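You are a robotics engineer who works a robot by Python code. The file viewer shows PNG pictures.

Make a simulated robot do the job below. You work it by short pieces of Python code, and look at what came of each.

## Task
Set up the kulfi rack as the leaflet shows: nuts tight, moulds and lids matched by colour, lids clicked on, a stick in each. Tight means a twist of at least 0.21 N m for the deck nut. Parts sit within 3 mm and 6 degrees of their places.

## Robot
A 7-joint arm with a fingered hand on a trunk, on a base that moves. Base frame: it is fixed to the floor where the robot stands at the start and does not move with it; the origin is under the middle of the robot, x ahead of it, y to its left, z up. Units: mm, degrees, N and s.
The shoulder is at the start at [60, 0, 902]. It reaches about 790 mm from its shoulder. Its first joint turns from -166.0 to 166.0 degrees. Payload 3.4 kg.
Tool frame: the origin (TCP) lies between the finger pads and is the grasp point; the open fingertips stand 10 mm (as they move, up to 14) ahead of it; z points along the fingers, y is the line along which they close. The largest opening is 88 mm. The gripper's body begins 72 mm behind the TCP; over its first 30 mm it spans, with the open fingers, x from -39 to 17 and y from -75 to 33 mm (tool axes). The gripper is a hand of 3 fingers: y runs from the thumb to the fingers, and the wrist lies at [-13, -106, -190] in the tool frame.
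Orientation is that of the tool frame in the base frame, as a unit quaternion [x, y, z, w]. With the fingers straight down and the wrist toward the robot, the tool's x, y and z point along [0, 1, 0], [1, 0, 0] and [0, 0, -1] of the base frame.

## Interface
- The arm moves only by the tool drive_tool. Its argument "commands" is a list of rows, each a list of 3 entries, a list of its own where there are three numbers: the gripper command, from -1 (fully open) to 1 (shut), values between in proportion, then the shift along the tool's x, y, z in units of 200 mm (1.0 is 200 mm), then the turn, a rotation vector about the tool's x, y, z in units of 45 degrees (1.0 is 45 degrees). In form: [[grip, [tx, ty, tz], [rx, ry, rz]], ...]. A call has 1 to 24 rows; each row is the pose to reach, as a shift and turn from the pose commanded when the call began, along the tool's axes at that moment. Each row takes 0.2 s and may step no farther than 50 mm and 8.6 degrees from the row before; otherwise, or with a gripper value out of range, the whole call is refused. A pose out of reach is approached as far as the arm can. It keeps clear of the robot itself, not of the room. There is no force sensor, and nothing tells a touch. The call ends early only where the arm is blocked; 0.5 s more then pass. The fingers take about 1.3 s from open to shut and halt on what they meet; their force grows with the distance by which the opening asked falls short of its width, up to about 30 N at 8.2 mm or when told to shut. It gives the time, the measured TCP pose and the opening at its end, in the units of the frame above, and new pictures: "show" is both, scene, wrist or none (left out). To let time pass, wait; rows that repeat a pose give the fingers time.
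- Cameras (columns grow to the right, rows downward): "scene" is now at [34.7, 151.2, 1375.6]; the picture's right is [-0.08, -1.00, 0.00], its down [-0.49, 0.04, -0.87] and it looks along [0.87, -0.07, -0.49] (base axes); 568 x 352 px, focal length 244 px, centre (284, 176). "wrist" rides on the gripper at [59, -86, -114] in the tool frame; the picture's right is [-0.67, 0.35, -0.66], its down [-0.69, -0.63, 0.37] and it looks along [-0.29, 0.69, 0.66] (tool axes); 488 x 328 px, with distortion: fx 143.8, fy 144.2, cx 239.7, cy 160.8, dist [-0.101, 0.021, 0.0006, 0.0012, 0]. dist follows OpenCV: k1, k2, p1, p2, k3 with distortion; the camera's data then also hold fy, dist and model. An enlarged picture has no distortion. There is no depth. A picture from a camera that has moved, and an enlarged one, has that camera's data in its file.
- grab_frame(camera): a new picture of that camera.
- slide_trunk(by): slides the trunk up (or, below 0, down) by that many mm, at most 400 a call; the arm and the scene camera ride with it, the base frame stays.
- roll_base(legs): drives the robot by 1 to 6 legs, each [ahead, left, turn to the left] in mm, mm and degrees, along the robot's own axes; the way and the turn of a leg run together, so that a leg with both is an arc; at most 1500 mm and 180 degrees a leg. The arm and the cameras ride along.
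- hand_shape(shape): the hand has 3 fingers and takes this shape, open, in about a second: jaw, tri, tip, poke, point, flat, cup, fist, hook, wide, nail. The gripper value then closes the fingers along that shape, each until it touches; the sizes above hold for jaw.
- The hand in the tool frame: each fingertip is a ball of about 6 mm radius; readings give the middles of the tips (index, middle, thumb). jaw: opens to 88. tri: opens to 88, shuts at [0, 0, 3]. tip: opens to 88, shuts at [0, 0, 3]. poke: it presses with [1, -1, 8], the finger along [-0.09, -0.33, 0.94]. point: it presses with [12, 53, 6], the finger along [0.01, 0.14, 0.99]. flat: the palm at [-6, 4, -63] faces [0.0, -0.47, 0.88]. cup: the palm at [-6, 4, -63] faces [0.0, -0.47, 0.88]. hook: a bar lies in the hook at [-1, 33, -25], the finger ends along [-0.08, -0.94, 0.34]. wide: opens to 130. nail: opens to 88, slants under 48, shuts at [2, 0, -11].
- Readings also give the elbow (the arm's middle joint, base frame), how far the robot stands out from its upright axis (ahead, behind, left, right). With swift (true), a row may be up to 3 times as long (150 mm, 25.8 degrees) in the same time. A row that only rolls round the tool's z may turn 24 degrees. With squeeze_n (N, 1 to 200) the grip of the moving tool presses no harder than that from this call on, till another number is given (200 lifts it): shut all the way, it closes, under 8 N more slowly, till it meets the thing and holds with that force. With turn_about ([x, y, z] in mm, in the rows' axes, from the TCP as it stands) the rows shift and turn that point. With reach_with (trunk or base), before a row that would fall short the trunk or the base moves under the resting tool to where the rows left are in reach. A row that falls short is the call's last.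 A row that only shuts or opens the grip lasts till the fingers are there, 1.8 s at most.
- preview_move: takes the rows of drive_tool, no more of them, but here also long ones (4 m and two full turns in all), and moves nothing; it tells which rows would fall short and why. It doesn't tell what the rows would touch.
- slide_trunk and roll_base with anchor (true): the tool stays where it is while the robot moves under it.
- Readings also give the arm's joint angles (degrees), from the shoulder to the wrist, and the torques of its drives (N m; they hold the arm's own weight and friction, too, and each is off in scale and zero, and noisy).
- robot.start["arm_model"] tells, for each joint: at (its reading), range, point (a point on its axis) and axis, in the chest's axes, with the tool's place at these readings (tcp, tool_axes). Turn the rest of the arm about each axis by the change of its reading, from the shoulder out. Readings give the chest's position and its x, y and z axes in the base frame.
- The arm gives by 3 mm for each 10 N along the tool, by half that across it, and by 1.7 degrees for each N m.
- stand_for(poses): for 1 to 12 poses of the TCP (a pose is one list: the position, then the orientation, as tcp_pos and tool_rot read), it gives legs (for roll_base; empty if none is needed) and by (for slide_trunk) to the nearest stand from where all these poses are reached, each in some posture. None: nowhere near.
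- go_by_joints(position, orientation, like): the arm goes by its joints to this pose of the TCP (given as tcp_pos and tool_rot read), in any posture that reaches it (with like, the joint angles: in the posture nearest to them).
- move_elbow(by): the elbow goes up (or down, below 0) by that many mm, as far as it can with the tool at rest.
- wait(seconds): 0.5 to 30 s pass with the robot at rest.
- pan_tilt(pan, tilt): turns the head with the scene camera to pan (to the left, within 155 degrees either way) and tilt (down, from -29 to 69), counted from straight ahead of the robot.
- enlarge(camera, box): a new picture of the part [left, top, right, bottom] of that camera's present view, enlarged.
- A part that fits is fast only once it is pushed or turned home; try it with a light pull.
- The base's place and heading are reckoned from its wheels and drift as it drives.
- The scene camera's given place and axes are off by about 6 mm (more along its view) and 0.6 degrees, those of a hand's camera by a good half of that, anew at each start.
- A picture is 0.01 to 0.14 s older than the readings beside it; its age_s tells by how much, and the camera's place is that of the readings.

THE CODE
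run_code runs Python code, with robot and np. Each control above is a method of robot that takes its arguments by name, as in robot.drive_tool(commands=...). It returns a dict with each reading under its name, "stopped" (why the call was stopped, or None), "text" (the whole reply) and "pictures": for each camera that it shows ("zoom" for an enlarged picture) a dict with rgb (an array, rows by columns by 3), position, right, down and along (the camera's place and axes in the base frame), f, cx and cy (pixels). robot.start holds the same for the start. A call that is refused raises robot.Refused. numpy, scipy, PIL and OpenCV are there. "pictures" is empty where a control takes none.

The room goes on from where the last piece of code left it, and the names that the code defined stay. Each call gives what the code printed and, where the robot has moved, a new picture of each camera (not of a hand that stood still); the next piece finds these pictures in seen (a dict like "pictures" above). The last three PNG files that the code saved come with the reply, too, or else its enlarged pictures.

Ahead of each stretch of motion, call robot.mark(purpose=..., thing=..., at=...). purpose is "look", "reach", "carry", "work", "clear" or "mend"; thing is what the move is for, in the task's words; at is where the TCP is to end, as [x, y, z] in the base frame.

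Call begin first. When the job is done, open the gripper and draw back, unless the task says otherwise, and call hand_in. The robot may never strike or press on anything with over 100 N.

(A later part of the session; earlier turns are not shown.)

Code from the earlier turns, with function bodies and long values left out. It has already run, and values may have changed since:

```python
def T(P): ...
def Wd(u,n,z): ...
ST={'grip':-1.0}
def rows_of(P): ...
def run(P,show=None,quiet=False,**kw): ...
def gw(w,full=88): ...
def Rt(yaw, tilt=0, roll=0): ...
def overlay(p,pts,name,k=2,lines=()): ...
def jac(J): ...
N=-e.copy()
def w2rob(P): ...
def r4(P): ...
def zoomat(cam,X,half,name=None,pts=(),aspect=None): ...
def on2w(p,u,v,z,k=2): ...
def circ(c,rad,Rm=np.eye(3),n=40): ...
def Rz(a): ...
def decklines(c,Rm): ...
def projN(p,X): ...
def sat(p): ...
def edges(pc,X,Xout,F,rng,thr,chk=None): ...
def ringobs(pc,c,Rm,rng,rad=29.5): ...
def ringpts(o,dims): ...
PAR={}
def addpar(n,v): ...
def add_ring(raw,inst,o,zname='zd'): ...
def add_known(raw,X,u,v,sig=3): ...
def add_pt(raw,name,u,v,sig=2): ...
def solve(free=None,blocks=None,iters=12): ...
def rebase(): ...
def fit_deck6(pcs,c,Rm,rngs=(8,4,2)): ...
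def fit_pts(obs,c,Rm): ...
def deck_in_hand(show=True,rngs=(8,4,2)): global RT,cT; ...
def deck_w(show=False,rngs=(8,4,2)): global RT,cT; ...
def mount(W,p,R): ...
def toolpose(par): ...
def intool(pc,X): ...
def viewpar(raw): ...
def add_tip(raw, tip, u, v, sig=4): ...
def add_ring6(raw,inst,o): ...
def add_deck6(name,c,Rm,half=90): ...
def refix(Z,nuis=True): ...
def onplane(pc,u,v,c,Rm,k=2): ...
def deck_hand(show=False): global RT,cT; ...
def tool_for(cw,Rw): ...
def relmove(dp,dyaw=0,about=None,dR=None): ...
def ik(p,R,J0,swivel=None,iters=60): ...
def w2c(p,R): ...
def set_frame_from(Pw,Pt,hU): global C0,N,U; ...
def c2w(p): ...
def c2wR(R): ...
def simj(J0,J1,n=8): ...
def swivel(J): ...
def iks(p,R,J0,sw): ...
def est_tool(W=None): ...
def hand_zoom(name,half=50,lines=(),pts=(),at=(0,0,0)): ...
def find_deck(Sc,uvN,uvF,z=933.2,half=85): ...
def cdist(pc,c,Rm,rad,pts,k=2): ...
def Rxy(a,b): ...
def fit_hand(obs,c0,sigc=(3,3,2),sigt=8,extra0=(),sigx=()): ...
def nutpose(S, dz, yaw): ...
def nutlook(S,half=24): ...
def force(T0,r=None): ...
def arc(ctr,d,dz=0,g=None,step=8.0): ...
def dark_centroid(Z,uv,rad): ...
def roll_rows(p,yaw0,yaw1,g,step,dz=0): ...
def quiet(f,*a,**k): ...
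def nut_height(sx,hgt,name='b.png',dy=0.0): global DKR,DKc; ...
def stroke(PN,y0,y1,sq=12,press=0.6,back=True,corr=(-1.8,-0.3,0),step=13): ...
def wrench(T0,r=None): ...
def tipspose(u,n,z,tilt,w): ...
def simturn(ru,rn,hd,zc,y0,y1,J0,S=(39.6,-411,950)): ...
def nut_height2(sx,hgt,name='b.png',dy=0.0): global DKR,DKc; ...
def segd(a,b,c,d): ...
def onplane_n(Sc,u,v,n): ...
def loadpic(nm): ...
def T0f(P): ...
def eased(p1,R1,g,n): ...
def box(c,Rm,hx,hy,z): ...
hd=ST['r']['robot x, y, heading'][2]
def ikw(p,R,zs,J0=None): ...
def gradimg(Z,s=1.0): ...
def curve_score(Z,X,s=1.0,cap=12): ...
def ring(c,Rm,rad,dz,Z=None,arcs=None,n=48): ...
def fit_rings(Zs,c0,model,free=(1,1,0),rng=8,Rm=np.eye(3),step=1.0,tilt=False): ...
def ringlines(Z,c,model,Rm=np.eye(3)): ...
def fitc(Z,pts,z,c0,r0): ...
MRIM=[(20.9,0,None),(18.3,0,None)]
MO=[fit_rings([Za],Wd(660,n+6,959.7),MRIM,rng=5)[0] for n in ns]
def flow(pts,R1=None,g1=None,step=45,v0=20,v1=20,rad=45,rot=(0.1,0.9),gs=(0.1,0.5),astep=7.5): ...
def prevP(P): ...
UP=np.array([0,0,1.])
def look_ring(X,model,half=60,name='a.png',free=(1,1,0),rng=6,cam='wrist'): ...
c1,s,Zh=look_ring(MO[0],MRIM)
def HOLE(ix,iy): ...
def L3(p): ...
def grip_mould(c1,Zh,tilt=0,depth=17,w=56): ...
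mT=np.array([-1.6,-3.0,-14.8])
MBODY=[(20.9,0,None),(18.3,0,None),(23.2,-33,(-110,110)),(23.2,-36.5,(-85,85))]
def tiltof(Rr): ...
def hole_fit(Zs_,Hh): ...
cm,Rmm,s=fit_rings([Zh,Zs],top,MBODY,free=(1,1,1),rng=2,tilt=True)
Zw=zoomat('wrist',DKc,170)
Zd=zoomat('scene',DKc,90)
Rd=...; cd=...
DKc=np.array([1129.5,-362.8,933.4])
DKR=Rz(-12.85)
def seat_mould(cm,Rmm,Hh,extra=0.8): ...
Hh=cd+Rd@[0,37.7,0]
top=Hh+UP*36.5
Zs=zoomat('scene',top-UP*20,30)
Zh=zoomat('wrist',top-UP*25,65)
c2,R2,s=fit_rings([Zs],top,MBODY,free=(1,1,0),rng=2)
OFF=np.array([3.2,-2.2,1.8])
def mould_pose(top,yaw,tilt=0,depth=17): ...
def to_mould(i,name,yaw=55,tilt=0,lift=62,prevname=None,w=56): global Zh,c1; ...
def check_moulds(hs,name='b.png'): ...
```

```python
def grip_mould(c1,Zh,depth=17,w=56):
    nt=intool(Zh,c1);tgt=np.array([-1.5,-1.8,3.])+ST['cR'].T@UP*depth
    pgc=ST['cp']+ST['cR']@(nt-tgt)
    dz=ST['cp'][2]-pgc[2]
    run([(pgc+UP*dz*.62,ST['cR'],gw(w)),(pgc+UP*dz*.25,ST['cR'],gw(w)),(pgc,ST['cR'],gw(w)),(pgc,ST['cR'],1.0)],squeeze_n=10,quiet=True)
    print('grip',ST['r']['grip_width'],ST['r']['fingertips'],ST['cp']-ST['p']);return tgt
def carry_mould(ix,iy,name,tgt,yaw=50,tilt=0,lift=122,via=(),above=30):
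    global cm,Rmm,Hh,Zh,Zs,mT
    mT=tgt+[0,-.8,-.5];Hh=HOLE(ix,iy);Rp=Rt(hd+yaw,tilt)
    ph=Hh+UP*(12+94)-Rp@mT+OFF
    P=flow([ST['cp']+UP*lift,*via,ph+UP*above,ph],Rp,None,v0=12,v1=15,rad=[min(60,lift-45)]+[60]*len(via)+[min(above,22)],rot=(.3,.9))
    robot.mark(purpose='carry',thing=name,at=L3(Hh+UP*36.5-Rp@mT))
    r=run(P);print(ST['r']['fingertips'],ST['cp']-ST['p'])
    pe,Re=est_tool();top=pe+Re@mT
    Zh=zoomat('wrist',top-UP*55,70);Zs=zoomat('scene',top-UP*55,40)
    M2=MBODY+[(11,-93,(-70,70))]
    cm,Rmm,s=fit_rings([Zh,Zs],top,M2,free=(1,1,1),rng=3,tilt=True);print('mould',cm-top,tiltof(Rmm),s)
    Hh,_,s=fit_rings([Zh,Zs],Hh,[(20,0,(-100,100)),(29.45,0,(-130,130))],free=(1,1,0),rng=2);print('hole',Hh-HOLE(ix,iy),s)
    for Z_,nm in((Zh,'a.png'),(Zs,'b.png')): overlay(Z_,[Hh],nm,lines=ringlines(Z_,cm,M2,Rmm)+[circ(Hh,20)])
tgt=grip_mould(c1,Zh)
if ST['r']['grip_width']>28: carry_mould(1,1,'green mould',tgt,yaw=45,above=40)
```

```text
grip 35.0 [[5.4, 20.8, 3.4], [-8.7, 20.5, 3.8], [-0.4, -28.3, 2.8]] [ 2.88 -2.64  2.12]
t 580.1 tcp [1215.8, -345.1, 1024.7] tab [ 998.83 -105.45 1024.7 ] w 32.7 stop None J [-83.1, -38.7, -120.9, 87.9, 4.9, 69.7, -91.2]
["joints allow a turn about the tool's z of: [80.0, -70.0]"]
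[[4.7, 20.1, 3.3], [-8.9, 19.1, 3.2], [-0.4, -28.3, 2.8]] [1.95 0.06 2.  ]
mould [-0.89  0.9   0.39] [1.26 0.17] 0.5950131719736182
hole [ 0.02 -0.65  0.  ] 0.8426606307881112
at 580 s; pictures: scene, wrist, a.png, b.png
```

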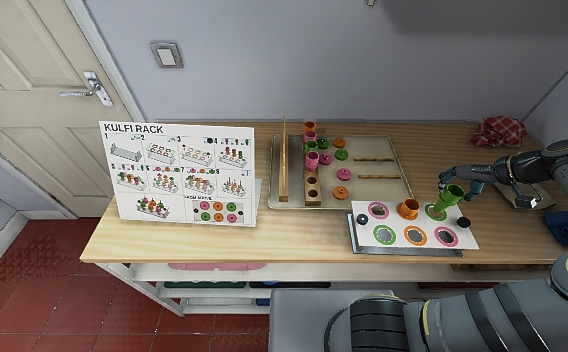

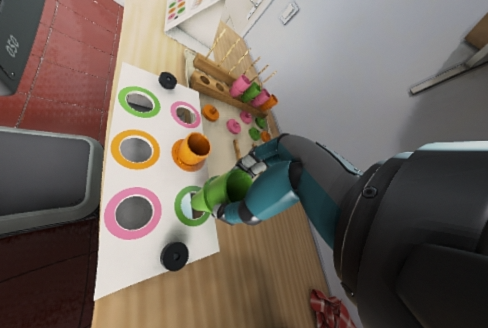

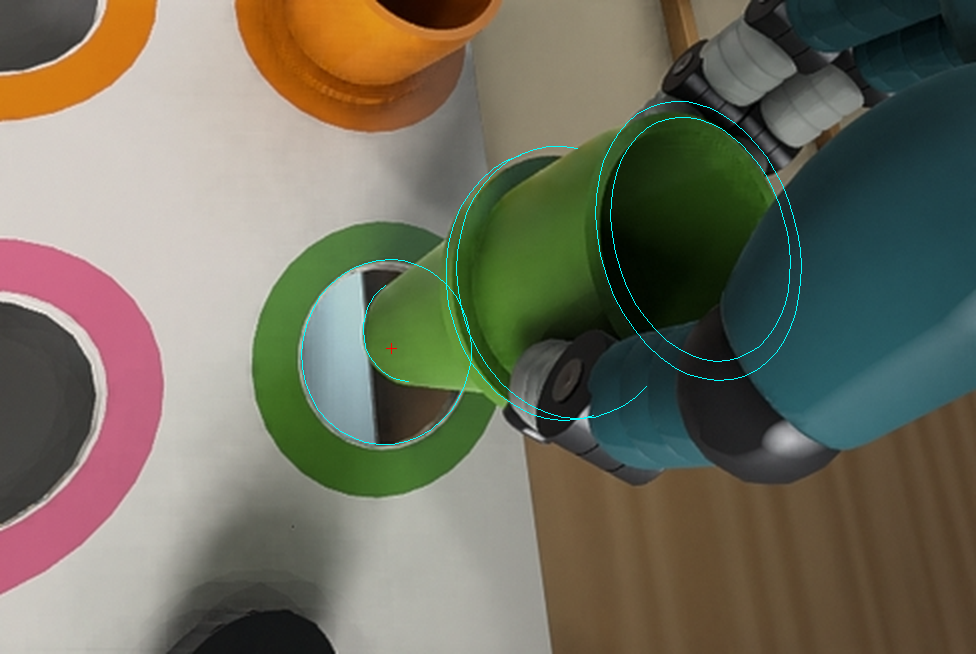

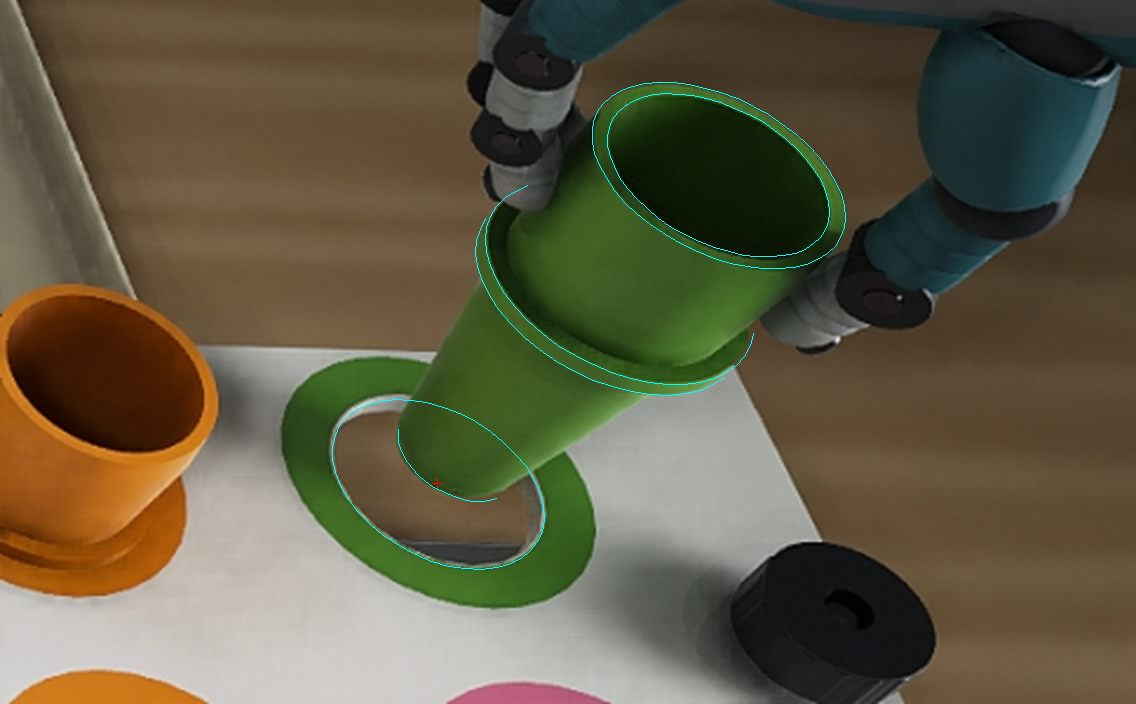

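```python
seat_mould(cm,Rmm,Hh)
Zs=zoomat('scene',Hh+UP*16,30);top=Hh+UP*36.5
c2,R2,s=fit_rings([Zs],top,MBODY,free=(1,1,0),rng=3);print(c2-top,s);overlay(Zs,[],'c.png',lines=ringlines(Zs,top,MBODY))
if np.linalg.norm(c2-top)<2.5 and s>.55:
    to_mould(2,'pink mould',prevname='green mould')
```

```text
shift [  1.42   0.21 -69.66]
[[4.7, 20.1, 3.3], [-8.9, 19.1, 3.2], [-0.3, -26.9, 2.9]] [ 2.57 -2.02  0.84] [-0.76  0.4  -2.5 ]
[0.85 0.61 0.  ] 0.6818002968835736
t 585.9 tcp [920.2, -80.9, 981.6] tab [ 657.74 -307.55  981.6 ] w 58.1 stop None J [-139.5, -48.7, -123.5, 81.4, -11.3, 44.4, -51.8]
["joints allow a turn about the tool's z of: [40.0, -50.0]"]
[[5.1, 32.6, 3.9], [-9.4, 34.1, 3.4], [1.0, -35.1, 2.6]] [ 834.17   36.55 1240.2 ]
[ 0.27 -2.06  0.  ] 0.7240038510952438 [-1.37 -2.64 20.62] [ 3.51 -1.25  2.53]
at 586 s; pictures: scene, wrist, c.png, a.png
```

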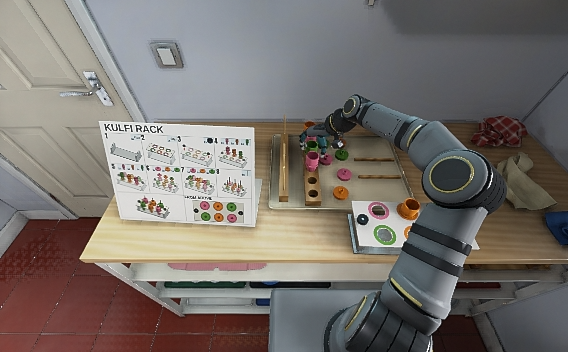

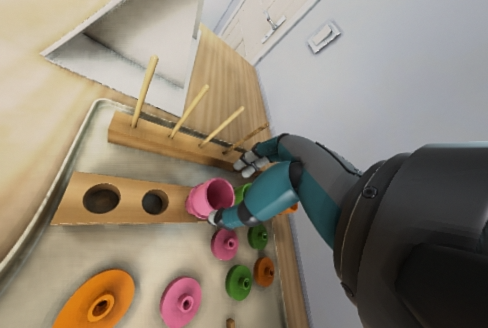

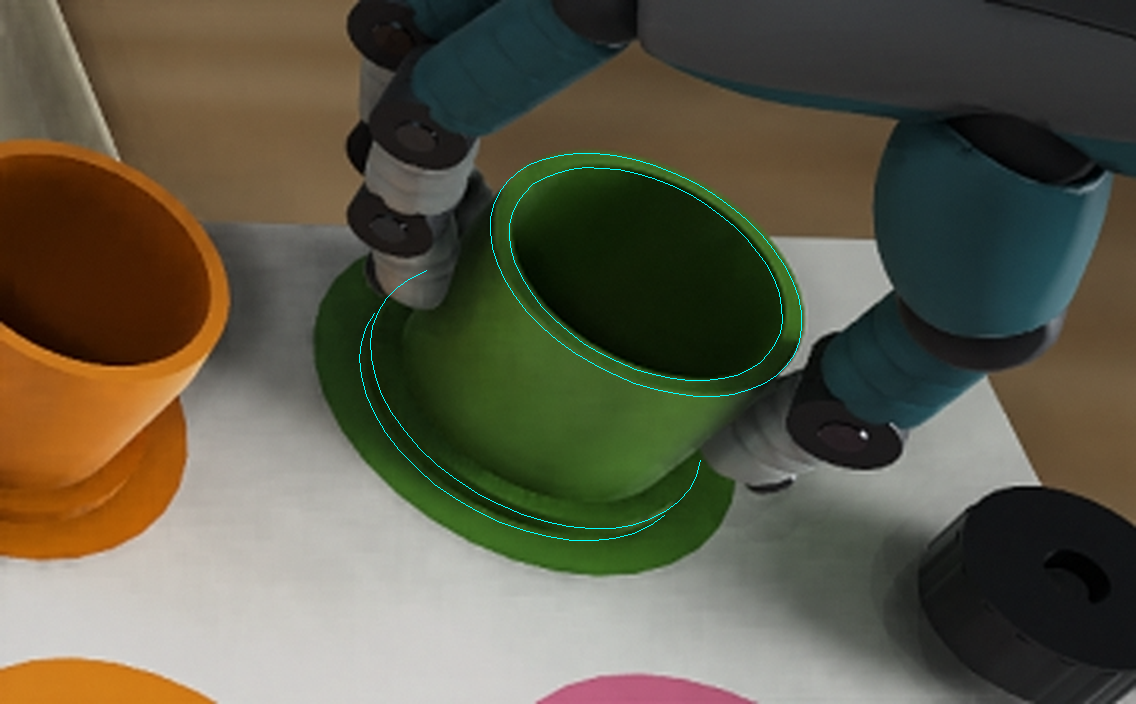

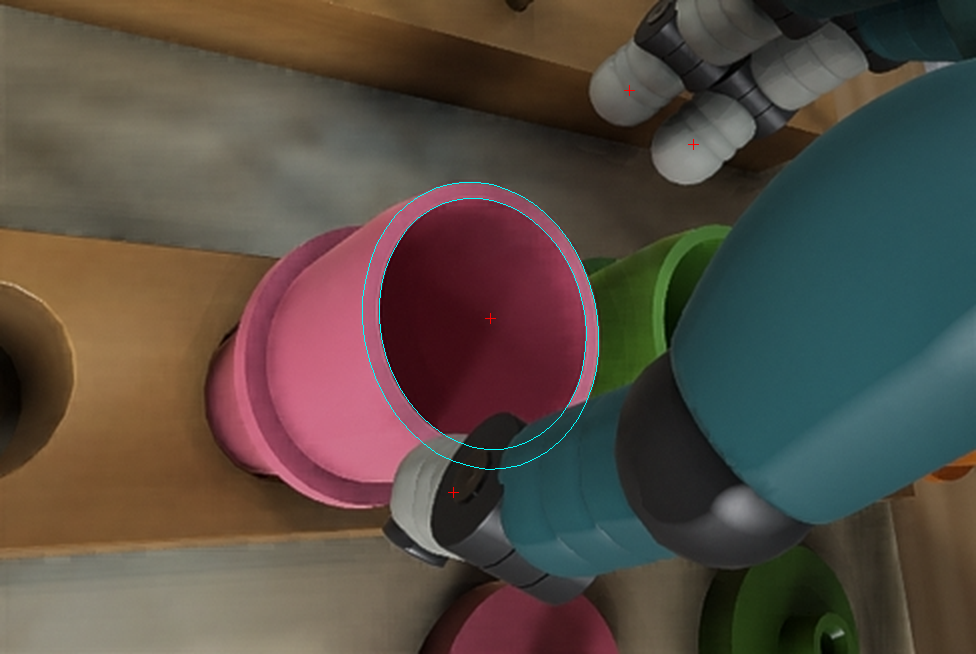

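```python
tgt=grip_mould(c1,Zh)
if ST['r']['grip_width']>28: carry_mould(-1,1,'pink mould',tgt,yaw=45,lift=100,above=18)
```

```text
grip 32.1 [[4.7, 20.1, 2.3], [-10.5, 19.6, 3.0], [0.5, -27.6, 3.5]] [ 3.23 -1.67  3.08]
t 591.0 tcp [1055.8, -307.4, 1025.0] tab [ 834.56 -111.52 1025.  ] w 31.8 stop None J [-61.7, -30.7, -86.0, 119.2, 5.4, 50.6, -75.1]
["joints allow a turn about the tool's z of: [230.0, -140.0]"]
[[4.7, 20.1, 2.3], [-9.7, 19.8, 3.5], [0.5, -27.6, 3.5]] [ 3.22 -1.43  1.7 ]
mould [-0.21 -0.35  2.46] [0.65 0.56] 0.6226554065869284
hole [-0.99 -0.71  0.  ] 0.8269931265212773
at 591 s; pictures: scene, wrist, a.png, b.png
```

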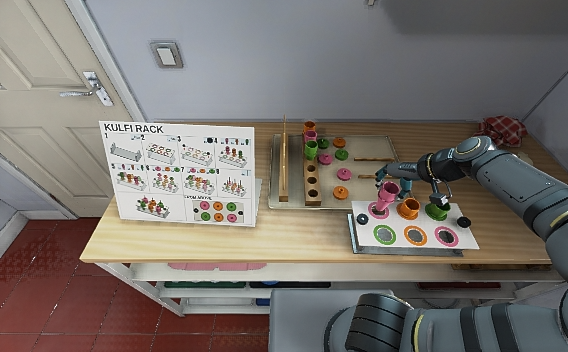

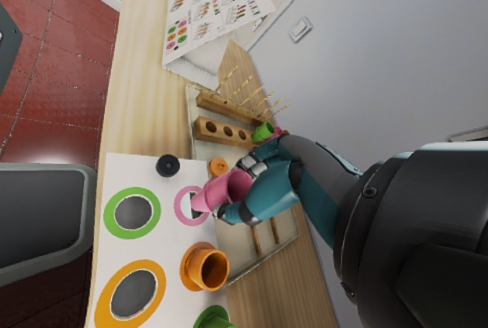

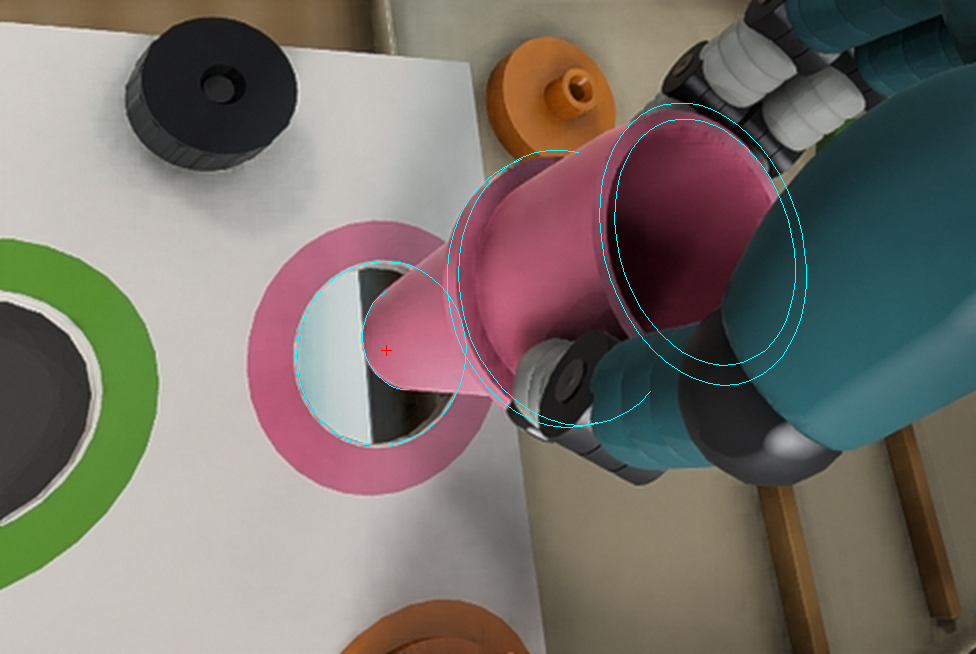

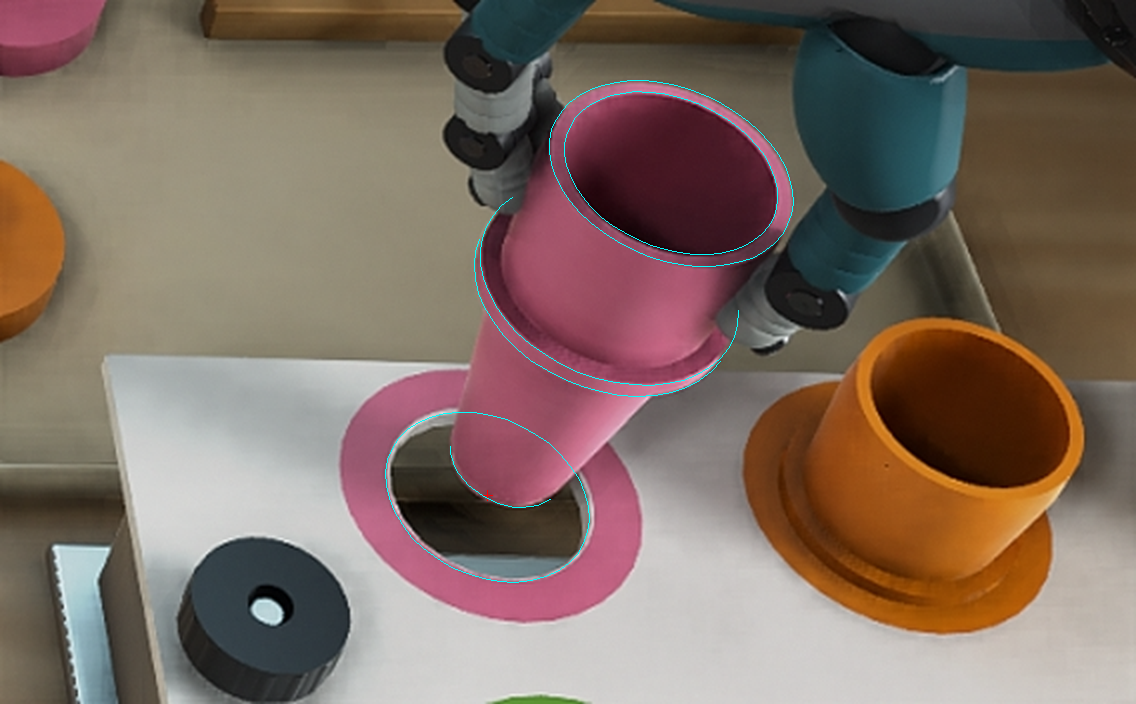

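```python
def seat_check(Hh):
    Zs=zoomat('scene',Hh+UP*16,30);top=Hh+UP*36.5
    c2,R2,s=fit_rings([Zs],top,MBODY,free=(1,1,0),rng=3);print('seat',c2-top,s);overlay(Zs,[],'c.png',lines=ringlines(Zs,top,MBODY))
    return np.linalg.norm(c2-top)<2.6 and s>.55
def mould_pose(top,yaw,tilt=0,depth=17,roll=0):
    R=Rt(hd+yaw,tilt,roll);return np.array(top)-UP*depth-R@np.array([-1.5,-1.8,3.]),R
def to_mould(i,name,yaw=55,tilt=0,roll=0,lift=62,prevname=None,w=56):
    global c1,Zh
    pg,Rg=mould_pose(MO[i],yaw,tilt,17,roll);pg=pg+OFF
    p0=ST['cp'].copy()
    robot.mark(purpose='clear',thing=prevname,at=L3(p0+UP*45))
    run([(p0,ST['cR'],gw(w))],quiet=True)
    P=flow([p0+UP*lift,pg+UP*68,pg+UP*36],Rg,gw(w),v0=16,v1=18,rad=[32,28],rot=(.2,.85))
    robot.mark(purpose='reach',thing=name,at=L3(pg-OFF))
    run(P);print(ST['r']['fingertips'],T(ST['r']['elbow']))
    c1,s,Zh=look_ring(MO[i],MRIM);print(c1-MO[i],s,intool(Zh,c1),ST['cp']-est_tool()[0])
for i,yw,tl,rl in [(3,55,0,0),(3,55,0,-8),(4,55,0,-18),(5,45,5,-22),(5,50,3,-28)]:
    p,R=mould_pose(MO[i],yw,tl,17,rl);print(i,yw,tl,rl,ikw(p,R,1085),ikw(p+UP*60,R,1085),ikw(p+UP*110+N*10,R,1085))
seat_mould(cm,Rmm,Hh,extra=-0.6)
if seat_check(Hh): to_mould(3,'green mould',roll=-8,prevname='pink mould')
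```

```text
3 55 0 0 (np.float64(526.8080014530225), np.float64(57.722880476600864)) (np.float64(535.9251984470795), np.float64(64.8736094130617)) (np.float64(538.9074944884542), np.float64(70.13347080134537))
3 55 0 -8 (np.float64(504.05878704072705), np.float64(46.611020982360735)) (np.float64(513.5475771863472), np.float64(53.71486845747049)) (np.float64(517.060929022802), np.float64(59.19264323797922))
4 55 0 -18 (np.float64(529.7758930985874), np.float64(41.76931774960453)) (np.float64(538.1864528939603), np.float64(49.335169247163634)) (np.float64(540.5298115058604), np.float64(54.801673482216216))
5 45 5 -22 (np.float64(553.9123637612242), np.float64(36.23613932885192)) (np.float64(560.5044752055444), np.float64(44.63235280505587)) (np.float64(561.0994965609985), np.float64(49.83217536306862))
5 50 3 -28 (np.float64(547.7992089331098), np.float64(32.3405618553046)) (np.float64(554.1000859057232), np.float64(40.25510400502483)) (np.float64(554.5103208474454), np.float64(45.385276661048465))
shift [  0.56   0.66 -71.36]
[[4.7, 20.1, 2.3], [-9.7, 19.4, 2.8], [0.5, -27.6, 3.5]] [ 2.48 -0.67  1.24] [ 0.94  0.46 -4.85]
seat [2.07 0.93 0.  ] 0.7131551031698494
t 596.7 tcp [932.1, -28.6, 980.2] tab [ 659.31 -361.16  980.2 ] w 58.3 stop None J [-145.9, -55.8, -122.4, 69.8, -24.5, 43.8, -48.1]
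["joints allow a turn about the tool's z of: [30.0, -30.0]"]
[[5.1, 34.5, 3.6], [-10.0, 34.4, 3.5], [-0.4, -35.2, 3.3]] [ 824.92   10.85 1216.4 ]
[-0.22 -2.19  0.  ] 0.725683875184079 [ 1.66 -2.81 19.27] [ 2.98 -1.58  3.65]
at 597 s; pictures: scene, wrist, c.png, a.png
```

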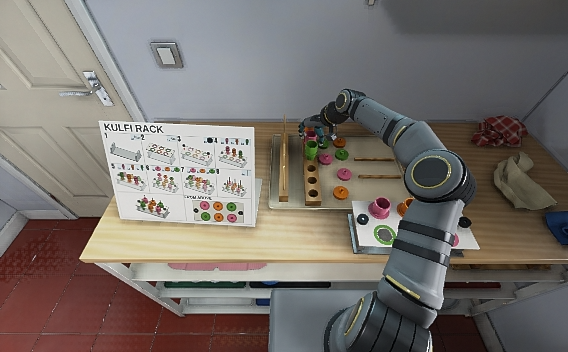

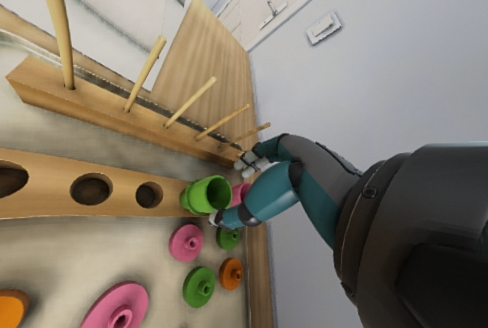

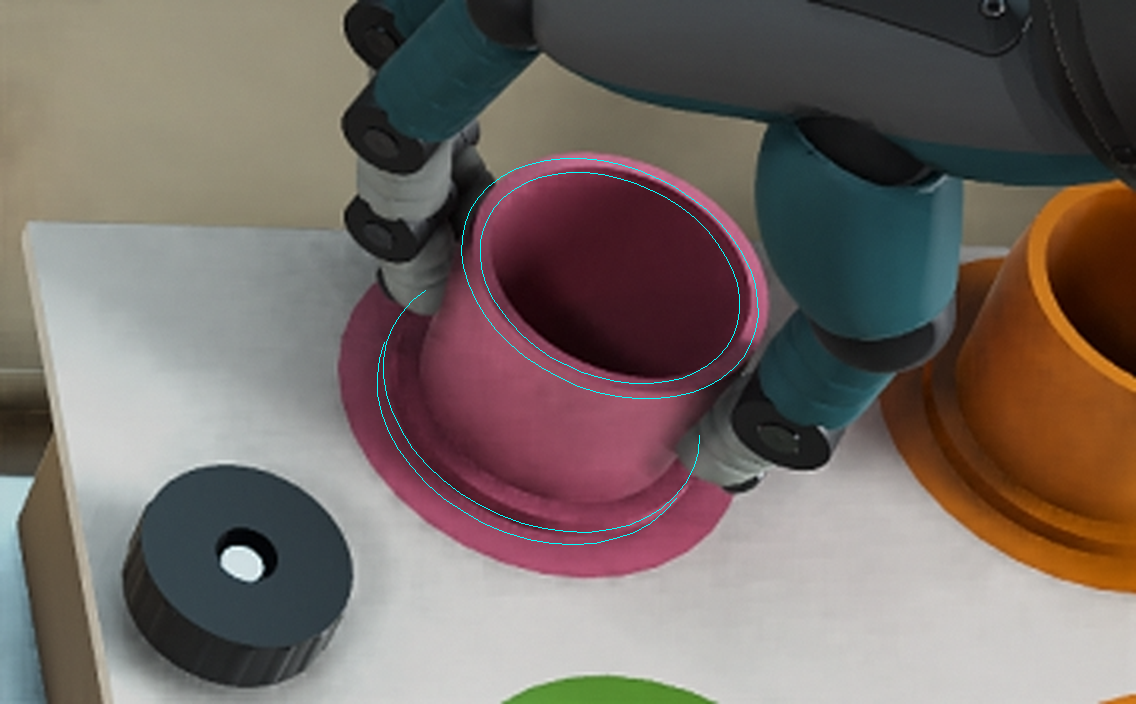

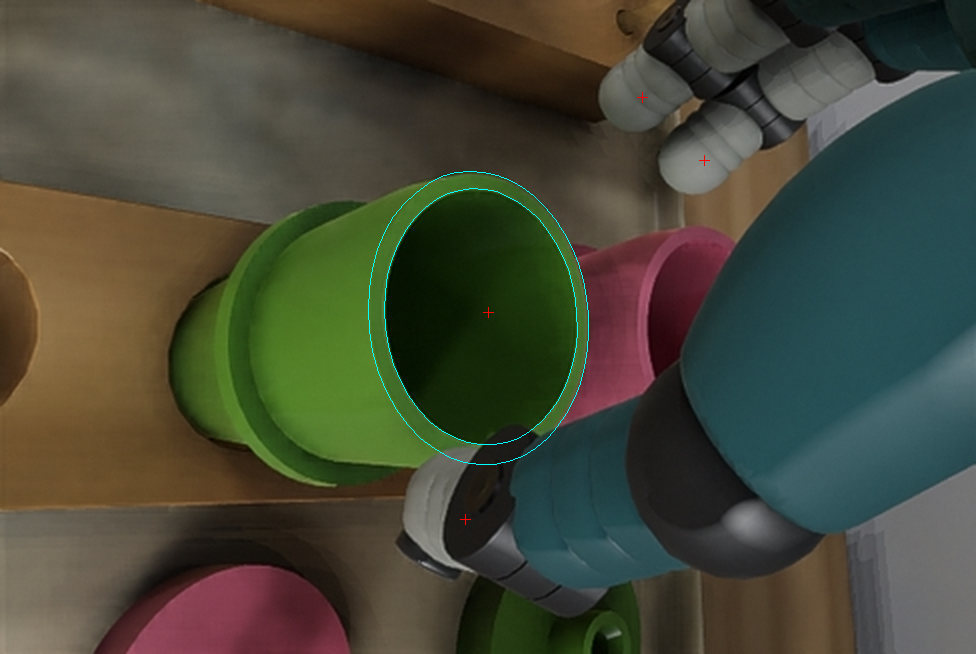

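```python
def prevto(p,R):
    t=robot.preview_move(commands=rows_of([(p+OFF,R,ST['grip'])]))['text'];print(t.split('fingertips at')[0].strip())
prevto(*mould_pose(MO[4],55,0,17,-18));prevto(*mould_pose(MO[5],50,3,17,-28));prevto(*mould_pose(MO[5],30,8,17,-20))
prevto(Wd(778,-445,885),Rt(hd+0,5,0));prevto(Wd(712,-435,885),Rt(hd+0,5,0));prevto(Wd(566,-460,995),Rt(hd+13,15,0))
```

```text
every row is in reach
every row is in reach
every row is in reach
every row is in reach
every row is in reach
every row is in reach
at 597 s; pictures: scene, wrist
```

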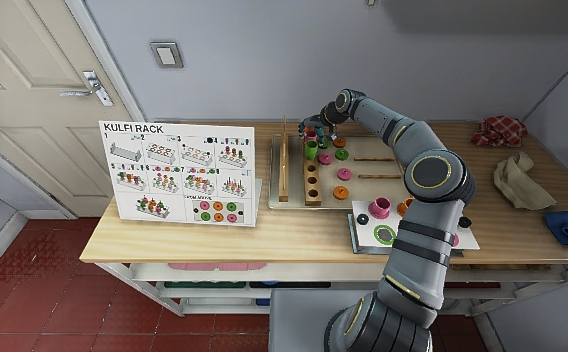

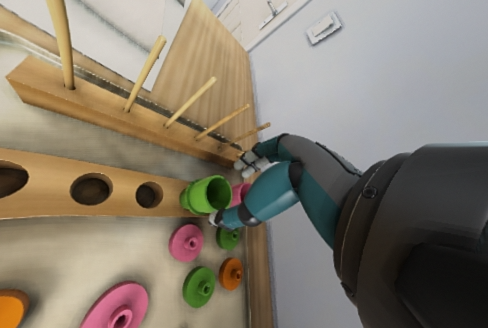

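```python
def carry_mould(ix,iy,name,tgt,yaw=50,lift=122,back=0,above=30):
    global cm,Rmm,Hh,Zh,Zs,mT
    y0=np.degrees(np.arctan2(ST['cR'][1,1],ST['cR'][0,1]));Rp=Rz(hd+yaw-y0)@ST['cR']
    mT=tgt+[0,-1.5,-.3];Hh=HOLE(ix,iy)
    ph=Hh+UP*(12+94)-Rp@mT+OFF
    P=flow([ST['cp']+UP*lift+N*back,ph+UP*above,ph],Rp,None,v0=12,v1=15,rad=[min(70,lift-45),min(above,20)],rot=(.3,.88))
    robot.mark(purpose='carry',thing=name,at=L3(Hh+UP*36.5-Rp@mT))
    r=run(P);print(ST['r']['fingertips'],ST['cp']-ST['p'],T(ST['r']['elbow']))
    pe,Re=est_tool();top=pe+Re@mT
    Zh=zoomat('wrist',top-UP*55,70);Zs=zoomat('scene',top-UP*55,40)
    M2=MBODY+[(11,-93,(-70,70))]
    cm,Rmm,s=fit_rings([Zh,Zs],top,M2,free=(1,1,1),rng=3,tilt=True);print('mould',cm-top,tiltof(Rmm),s)
    cm=cm-[0,0,(cm-top)[2]*.5]
    Hh,_,s=fit_rings([Zh,Zs],Hh,[(20,0,(-100,100)),(29.45,0,(-130,130))],free=(1,1,0),rng=2);print('hole',Hh-HOLE(ix,iy),s)
    for Z_,nm in((Zh,'a.png'),(Zs,'b.png')): overlay(Z_,[Hh],nm,lines=ringlines(Z_,cm,M2,Rmm)+[circ(Hh,20)])
tgt=grip_mould(c1,Zh)
if ST['r']['grip_width']>28: carry_mould(-1,-1,'green mould',tgt,yaw=58,above=42)
```

```text
grip 33.3 [[4.9, 19.1, 2.8], [-10.3, 19.1, 4.5], [0.1, -28.5, 1.5]] [ 2.94 -2.64  2.71]
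t 603.2 tcp [1038.7, -380.2, 1024.9] tab [ 831.85  -36.79 1024.9 ] w 33.6 stop None J [-42.3, -52.8, -68.3, 132.9, -15.7, 56.9, -75.2]
["joints allow a turn about the tool's z of: [0.0, -150.0]"]
[[4.4, 17.6, 2.8], [-9.8, 18.7, 2.9], [1.1, -29.9, 1.7]] [ 2.57 -2.57  1.76] [ 880.73  337.11 1253.5 ]
mould [ 1.25 -0.76 -0.54] [ 1.28 -1.1 ] 0.6396712723093763
hole [-0.45 -0.45  0.  ] 0.9635446604287956
at 603 s; pictures: scene, wrist, a.png, b.png
```

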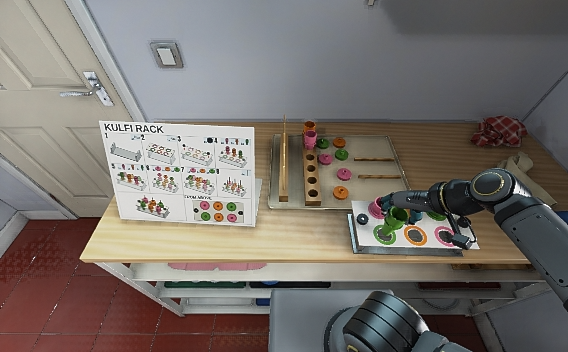

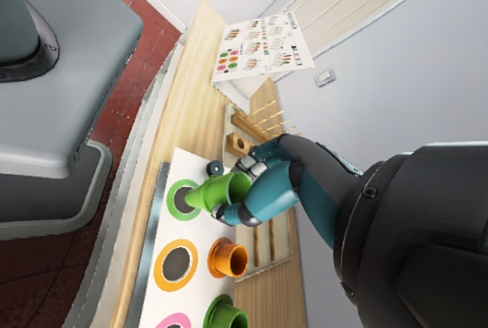

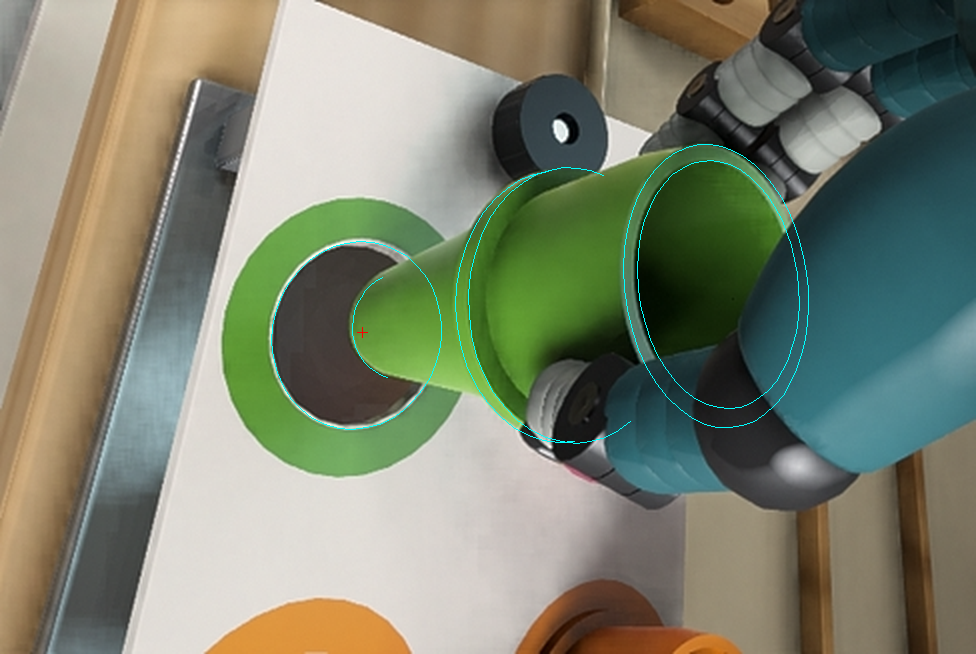

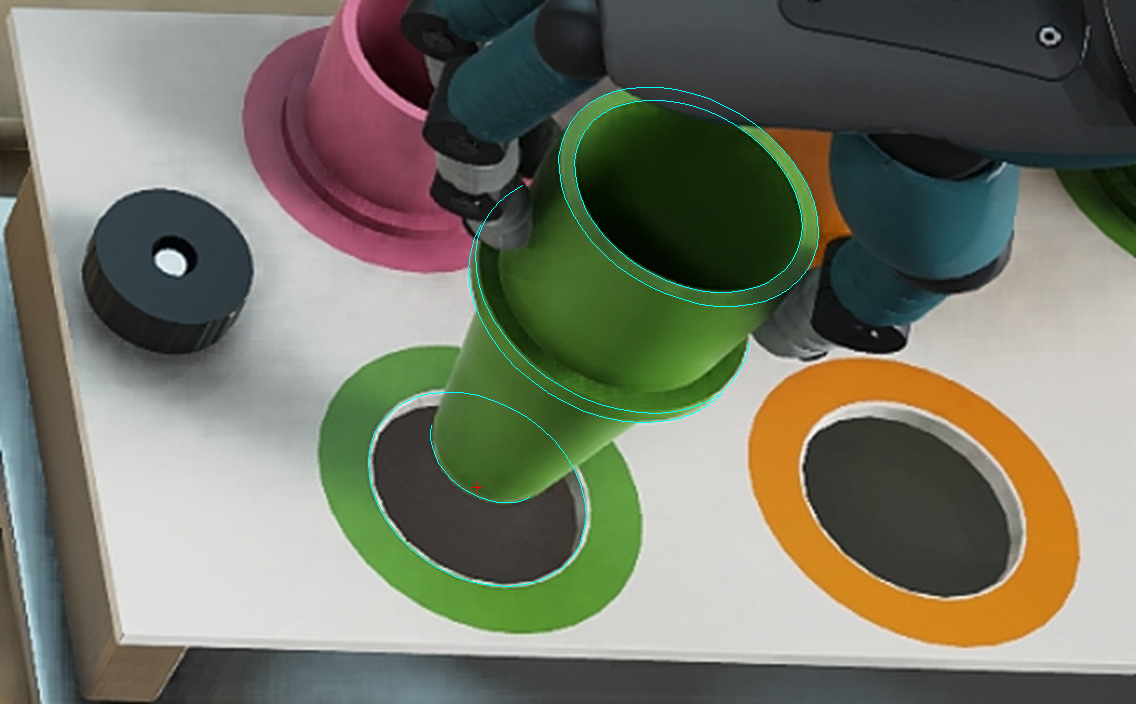

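```python
seat_mould(cm,Rmm,Hh,extra=0.3)
if seat_check(Hh): to_mould(4,'pink mould',roll=-18,prevname='green mould',lift=66)
```

```text
shift [ -0.82  -0.98 -68.96]
[[4.4, 17.6, 2.8], [-9.8, 18.7, 2.9], [1.1, -29.9, 1.7]] [ 3.15 -1.25  0.5 ] [ 0.64  0.38 -5.01]
seat [ 0.92 -0.41  0.  ] 0.5545970093010283
t 609.6 tcp [943.4, 23.3, 980.4] tab [ 660.37 -414.27  980.4 ] w 54.6 stop None J [-153.3, -62.4, -121.9, 57.7, -37.2, 42.3, -47.6]
["joints allow a turn about the tool's z of: [30.0, -20.0]"]
[[5.2, 34.4, 3.5], [-10.0, 33.8, 3.4], [0.4, -33.6, 1.5]] [ 802.65  -16.87 1190.  ]
[-1.09 -1.29  0.  ] 0.8347819075652829 [ 5.26 -1.18 20.18] [ 2.41 -1.22  2.43]
at 610 s; pictures: scene, wrist, c.png, a.png
```

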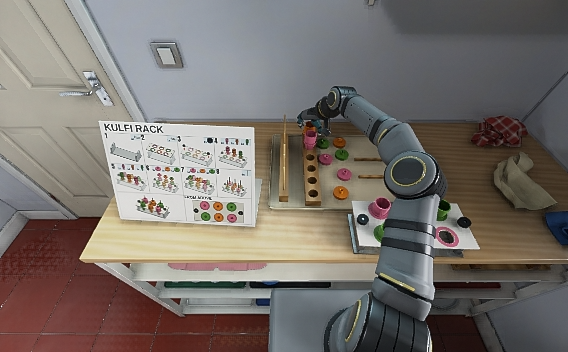

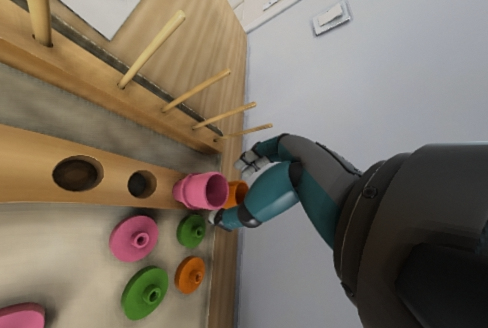

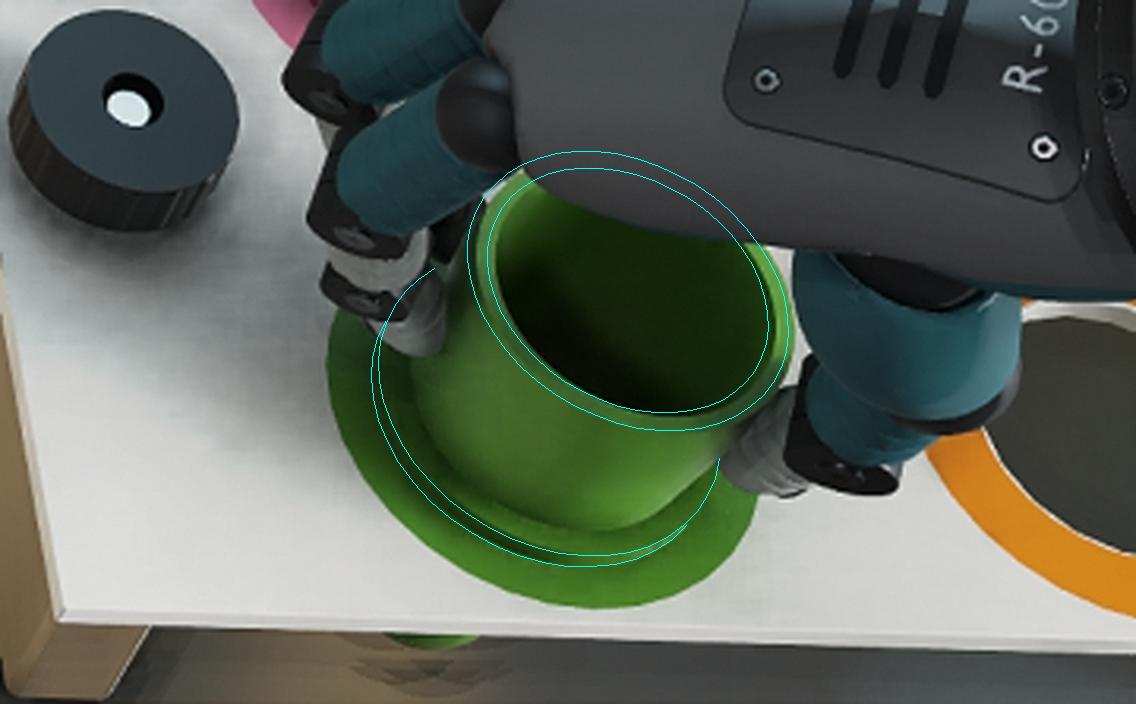

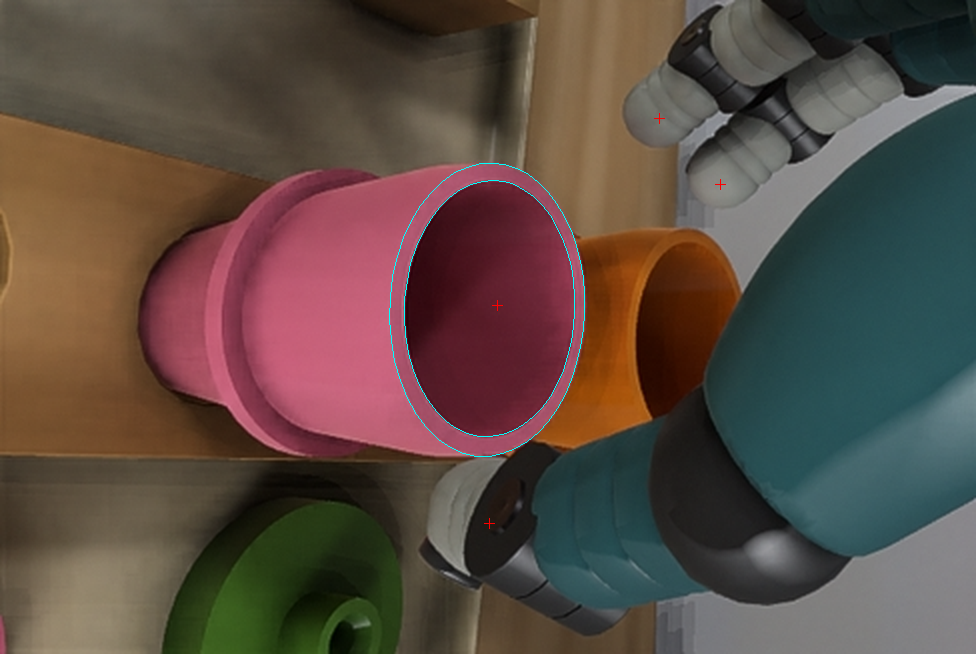

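```python
tgt=grip_mould(c1,Zh)
if ST['r']['grip_width']>28: carry_mould(1,-1,'pink mould',tgt,yaw=58,lift=124,back=8,above=44)
```

```text
grip 35.0 [[4.8, 23.5, 3.1], [-9.6, 23.8, 3.0], [-0.3, -24.3, 2.0]] [ 2.46 -1.86  3.06]
t 616.3 tcp [1196.9, -417.7, 1025.6] tab [ 994.31  -30.57 1025.6 ] w 33.8 stop None J [-47.6, -63.7, -82.5, 109.3, -26.6, 67.7, -93.7]
["joints allow a turn about the tool's z of: [20.0, -120.0]"]
[[4.7, 21.2, 3.3], [-10.1, 22.7, 2.7], [0.0, -24.7, 2.5]] [ 2.82 -1.57  0.7 ] [ 914.6  344.  1205.2]
mould [-0.98  1.78 -0.17] [-0.31 -0.15] 0.4527322192867844
hole [ 0.34 -0.01  0.  ] 0.6680595961189528
at 616 s; pictures: scene, wrist, a.png, b.png
```

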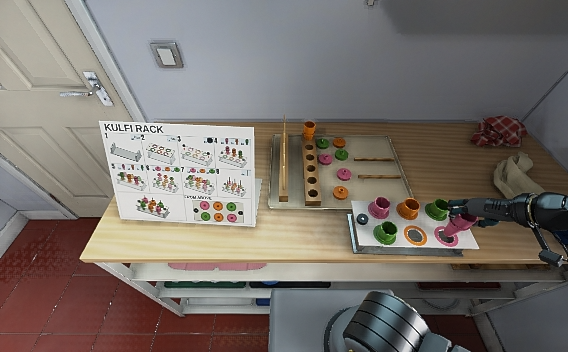

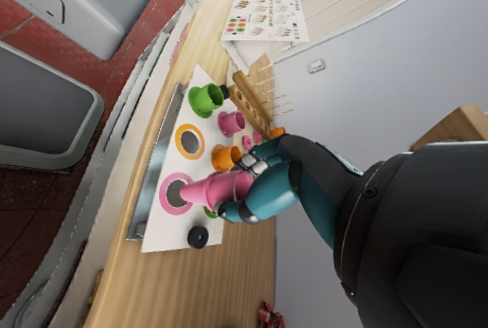

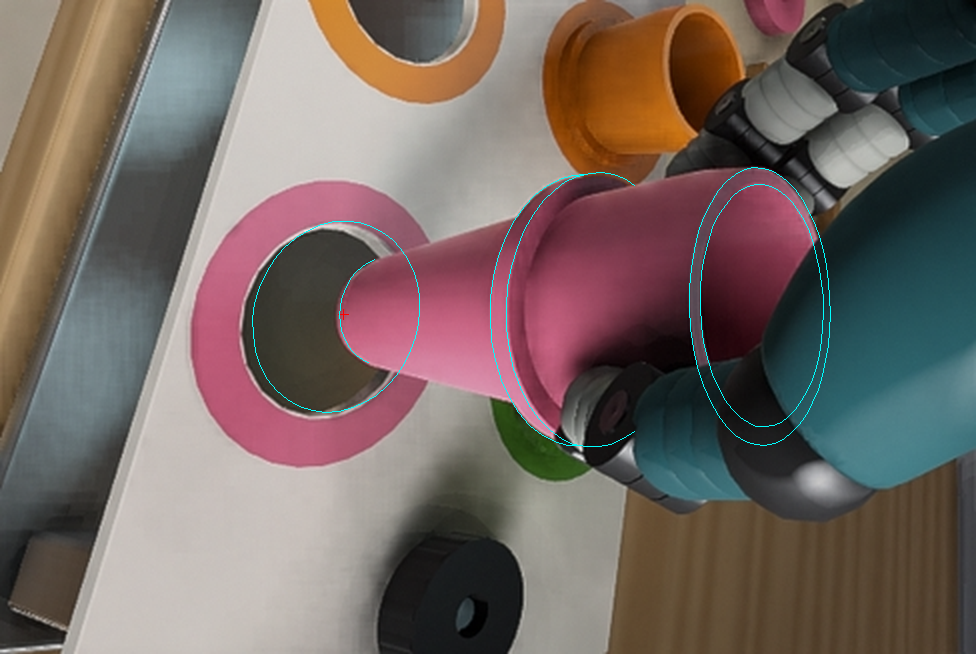

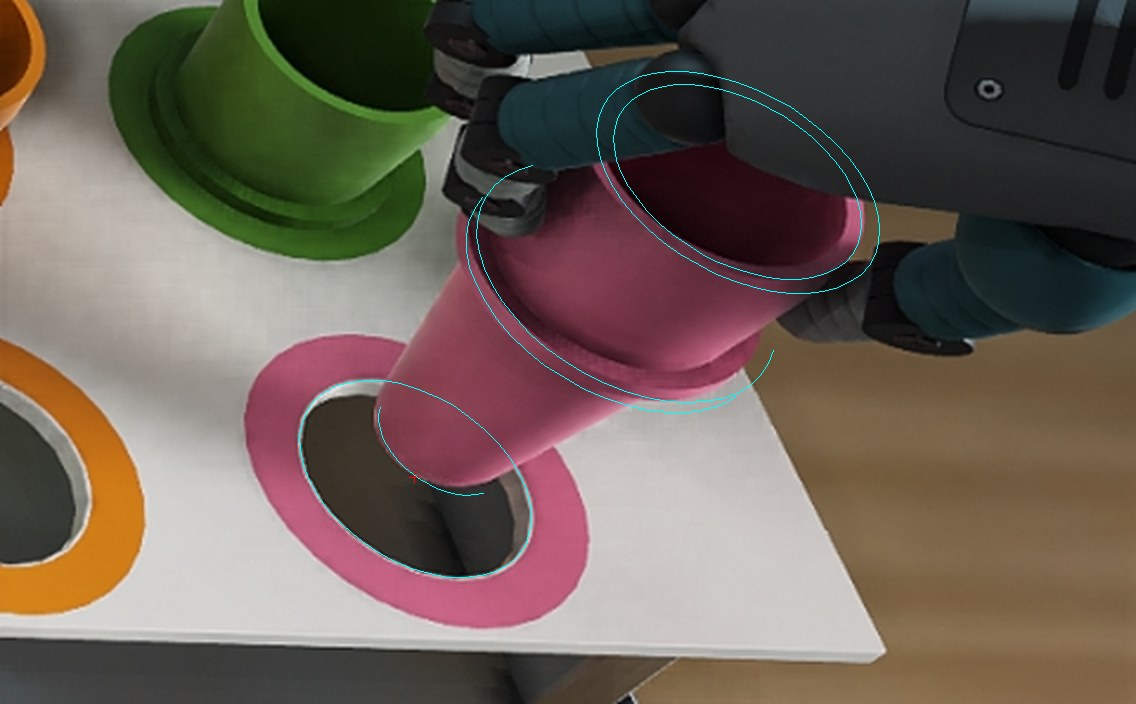

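```python
HMOD=[(20,0,(-100,100)),(29.45,0,(-130,130))]
def tie(Z,X,model,rng=4):
    c,_,s=fit_rings([Z],X,model,rng=rng);Z2=dict(Z);Z2['position']=Z['position']+(X-c);return Z2,c-X,s
def mould_rel(Zh,Zs,top,Hh):
    A,d1,s1=tie(Zh,Hh,HMOD);B,d2,s2=tie(Zs,Hh,HMOD);M2=MBODY+[(11,-93,(-70,70))]
    top=top-d1
    cm,Rmm,s=fit_rings([A,B],top,M2,free=(1,1,1),rng=3,tilt=True);print('tie',d1,d2,s1,s2,'mould',cm-top,tiltof(Rmm),s)
    for Z_,nm in((A,'a.png'),(B,'b.png')): overlay(Z_,[Hh],nm,lines=ringlines(Z_,cm,M2,Rmm)+[circ(Hh,20)])
    return cm,Rmm,s
pe,Re=est_tool();Hh=HOLE(1,-1)
cm,Rmm,s=mould_rel(Zh,Zs,pe+Re@mT,Hh)
print(Hh-(cm+Rmm@[0,0,-36.5]))
```

```text
tie [ 0.9  -2.25  0.  ] [0.31 0.02 0.  ] 0.9509242148891526 0.9660548621401744 mould [-1.01  2.19 -0.38] [-0.64  0.35] 0.5700904206721868
[  1.42  -3.42 -69.26]
at 616 s; pictures: a.png, b.png
```

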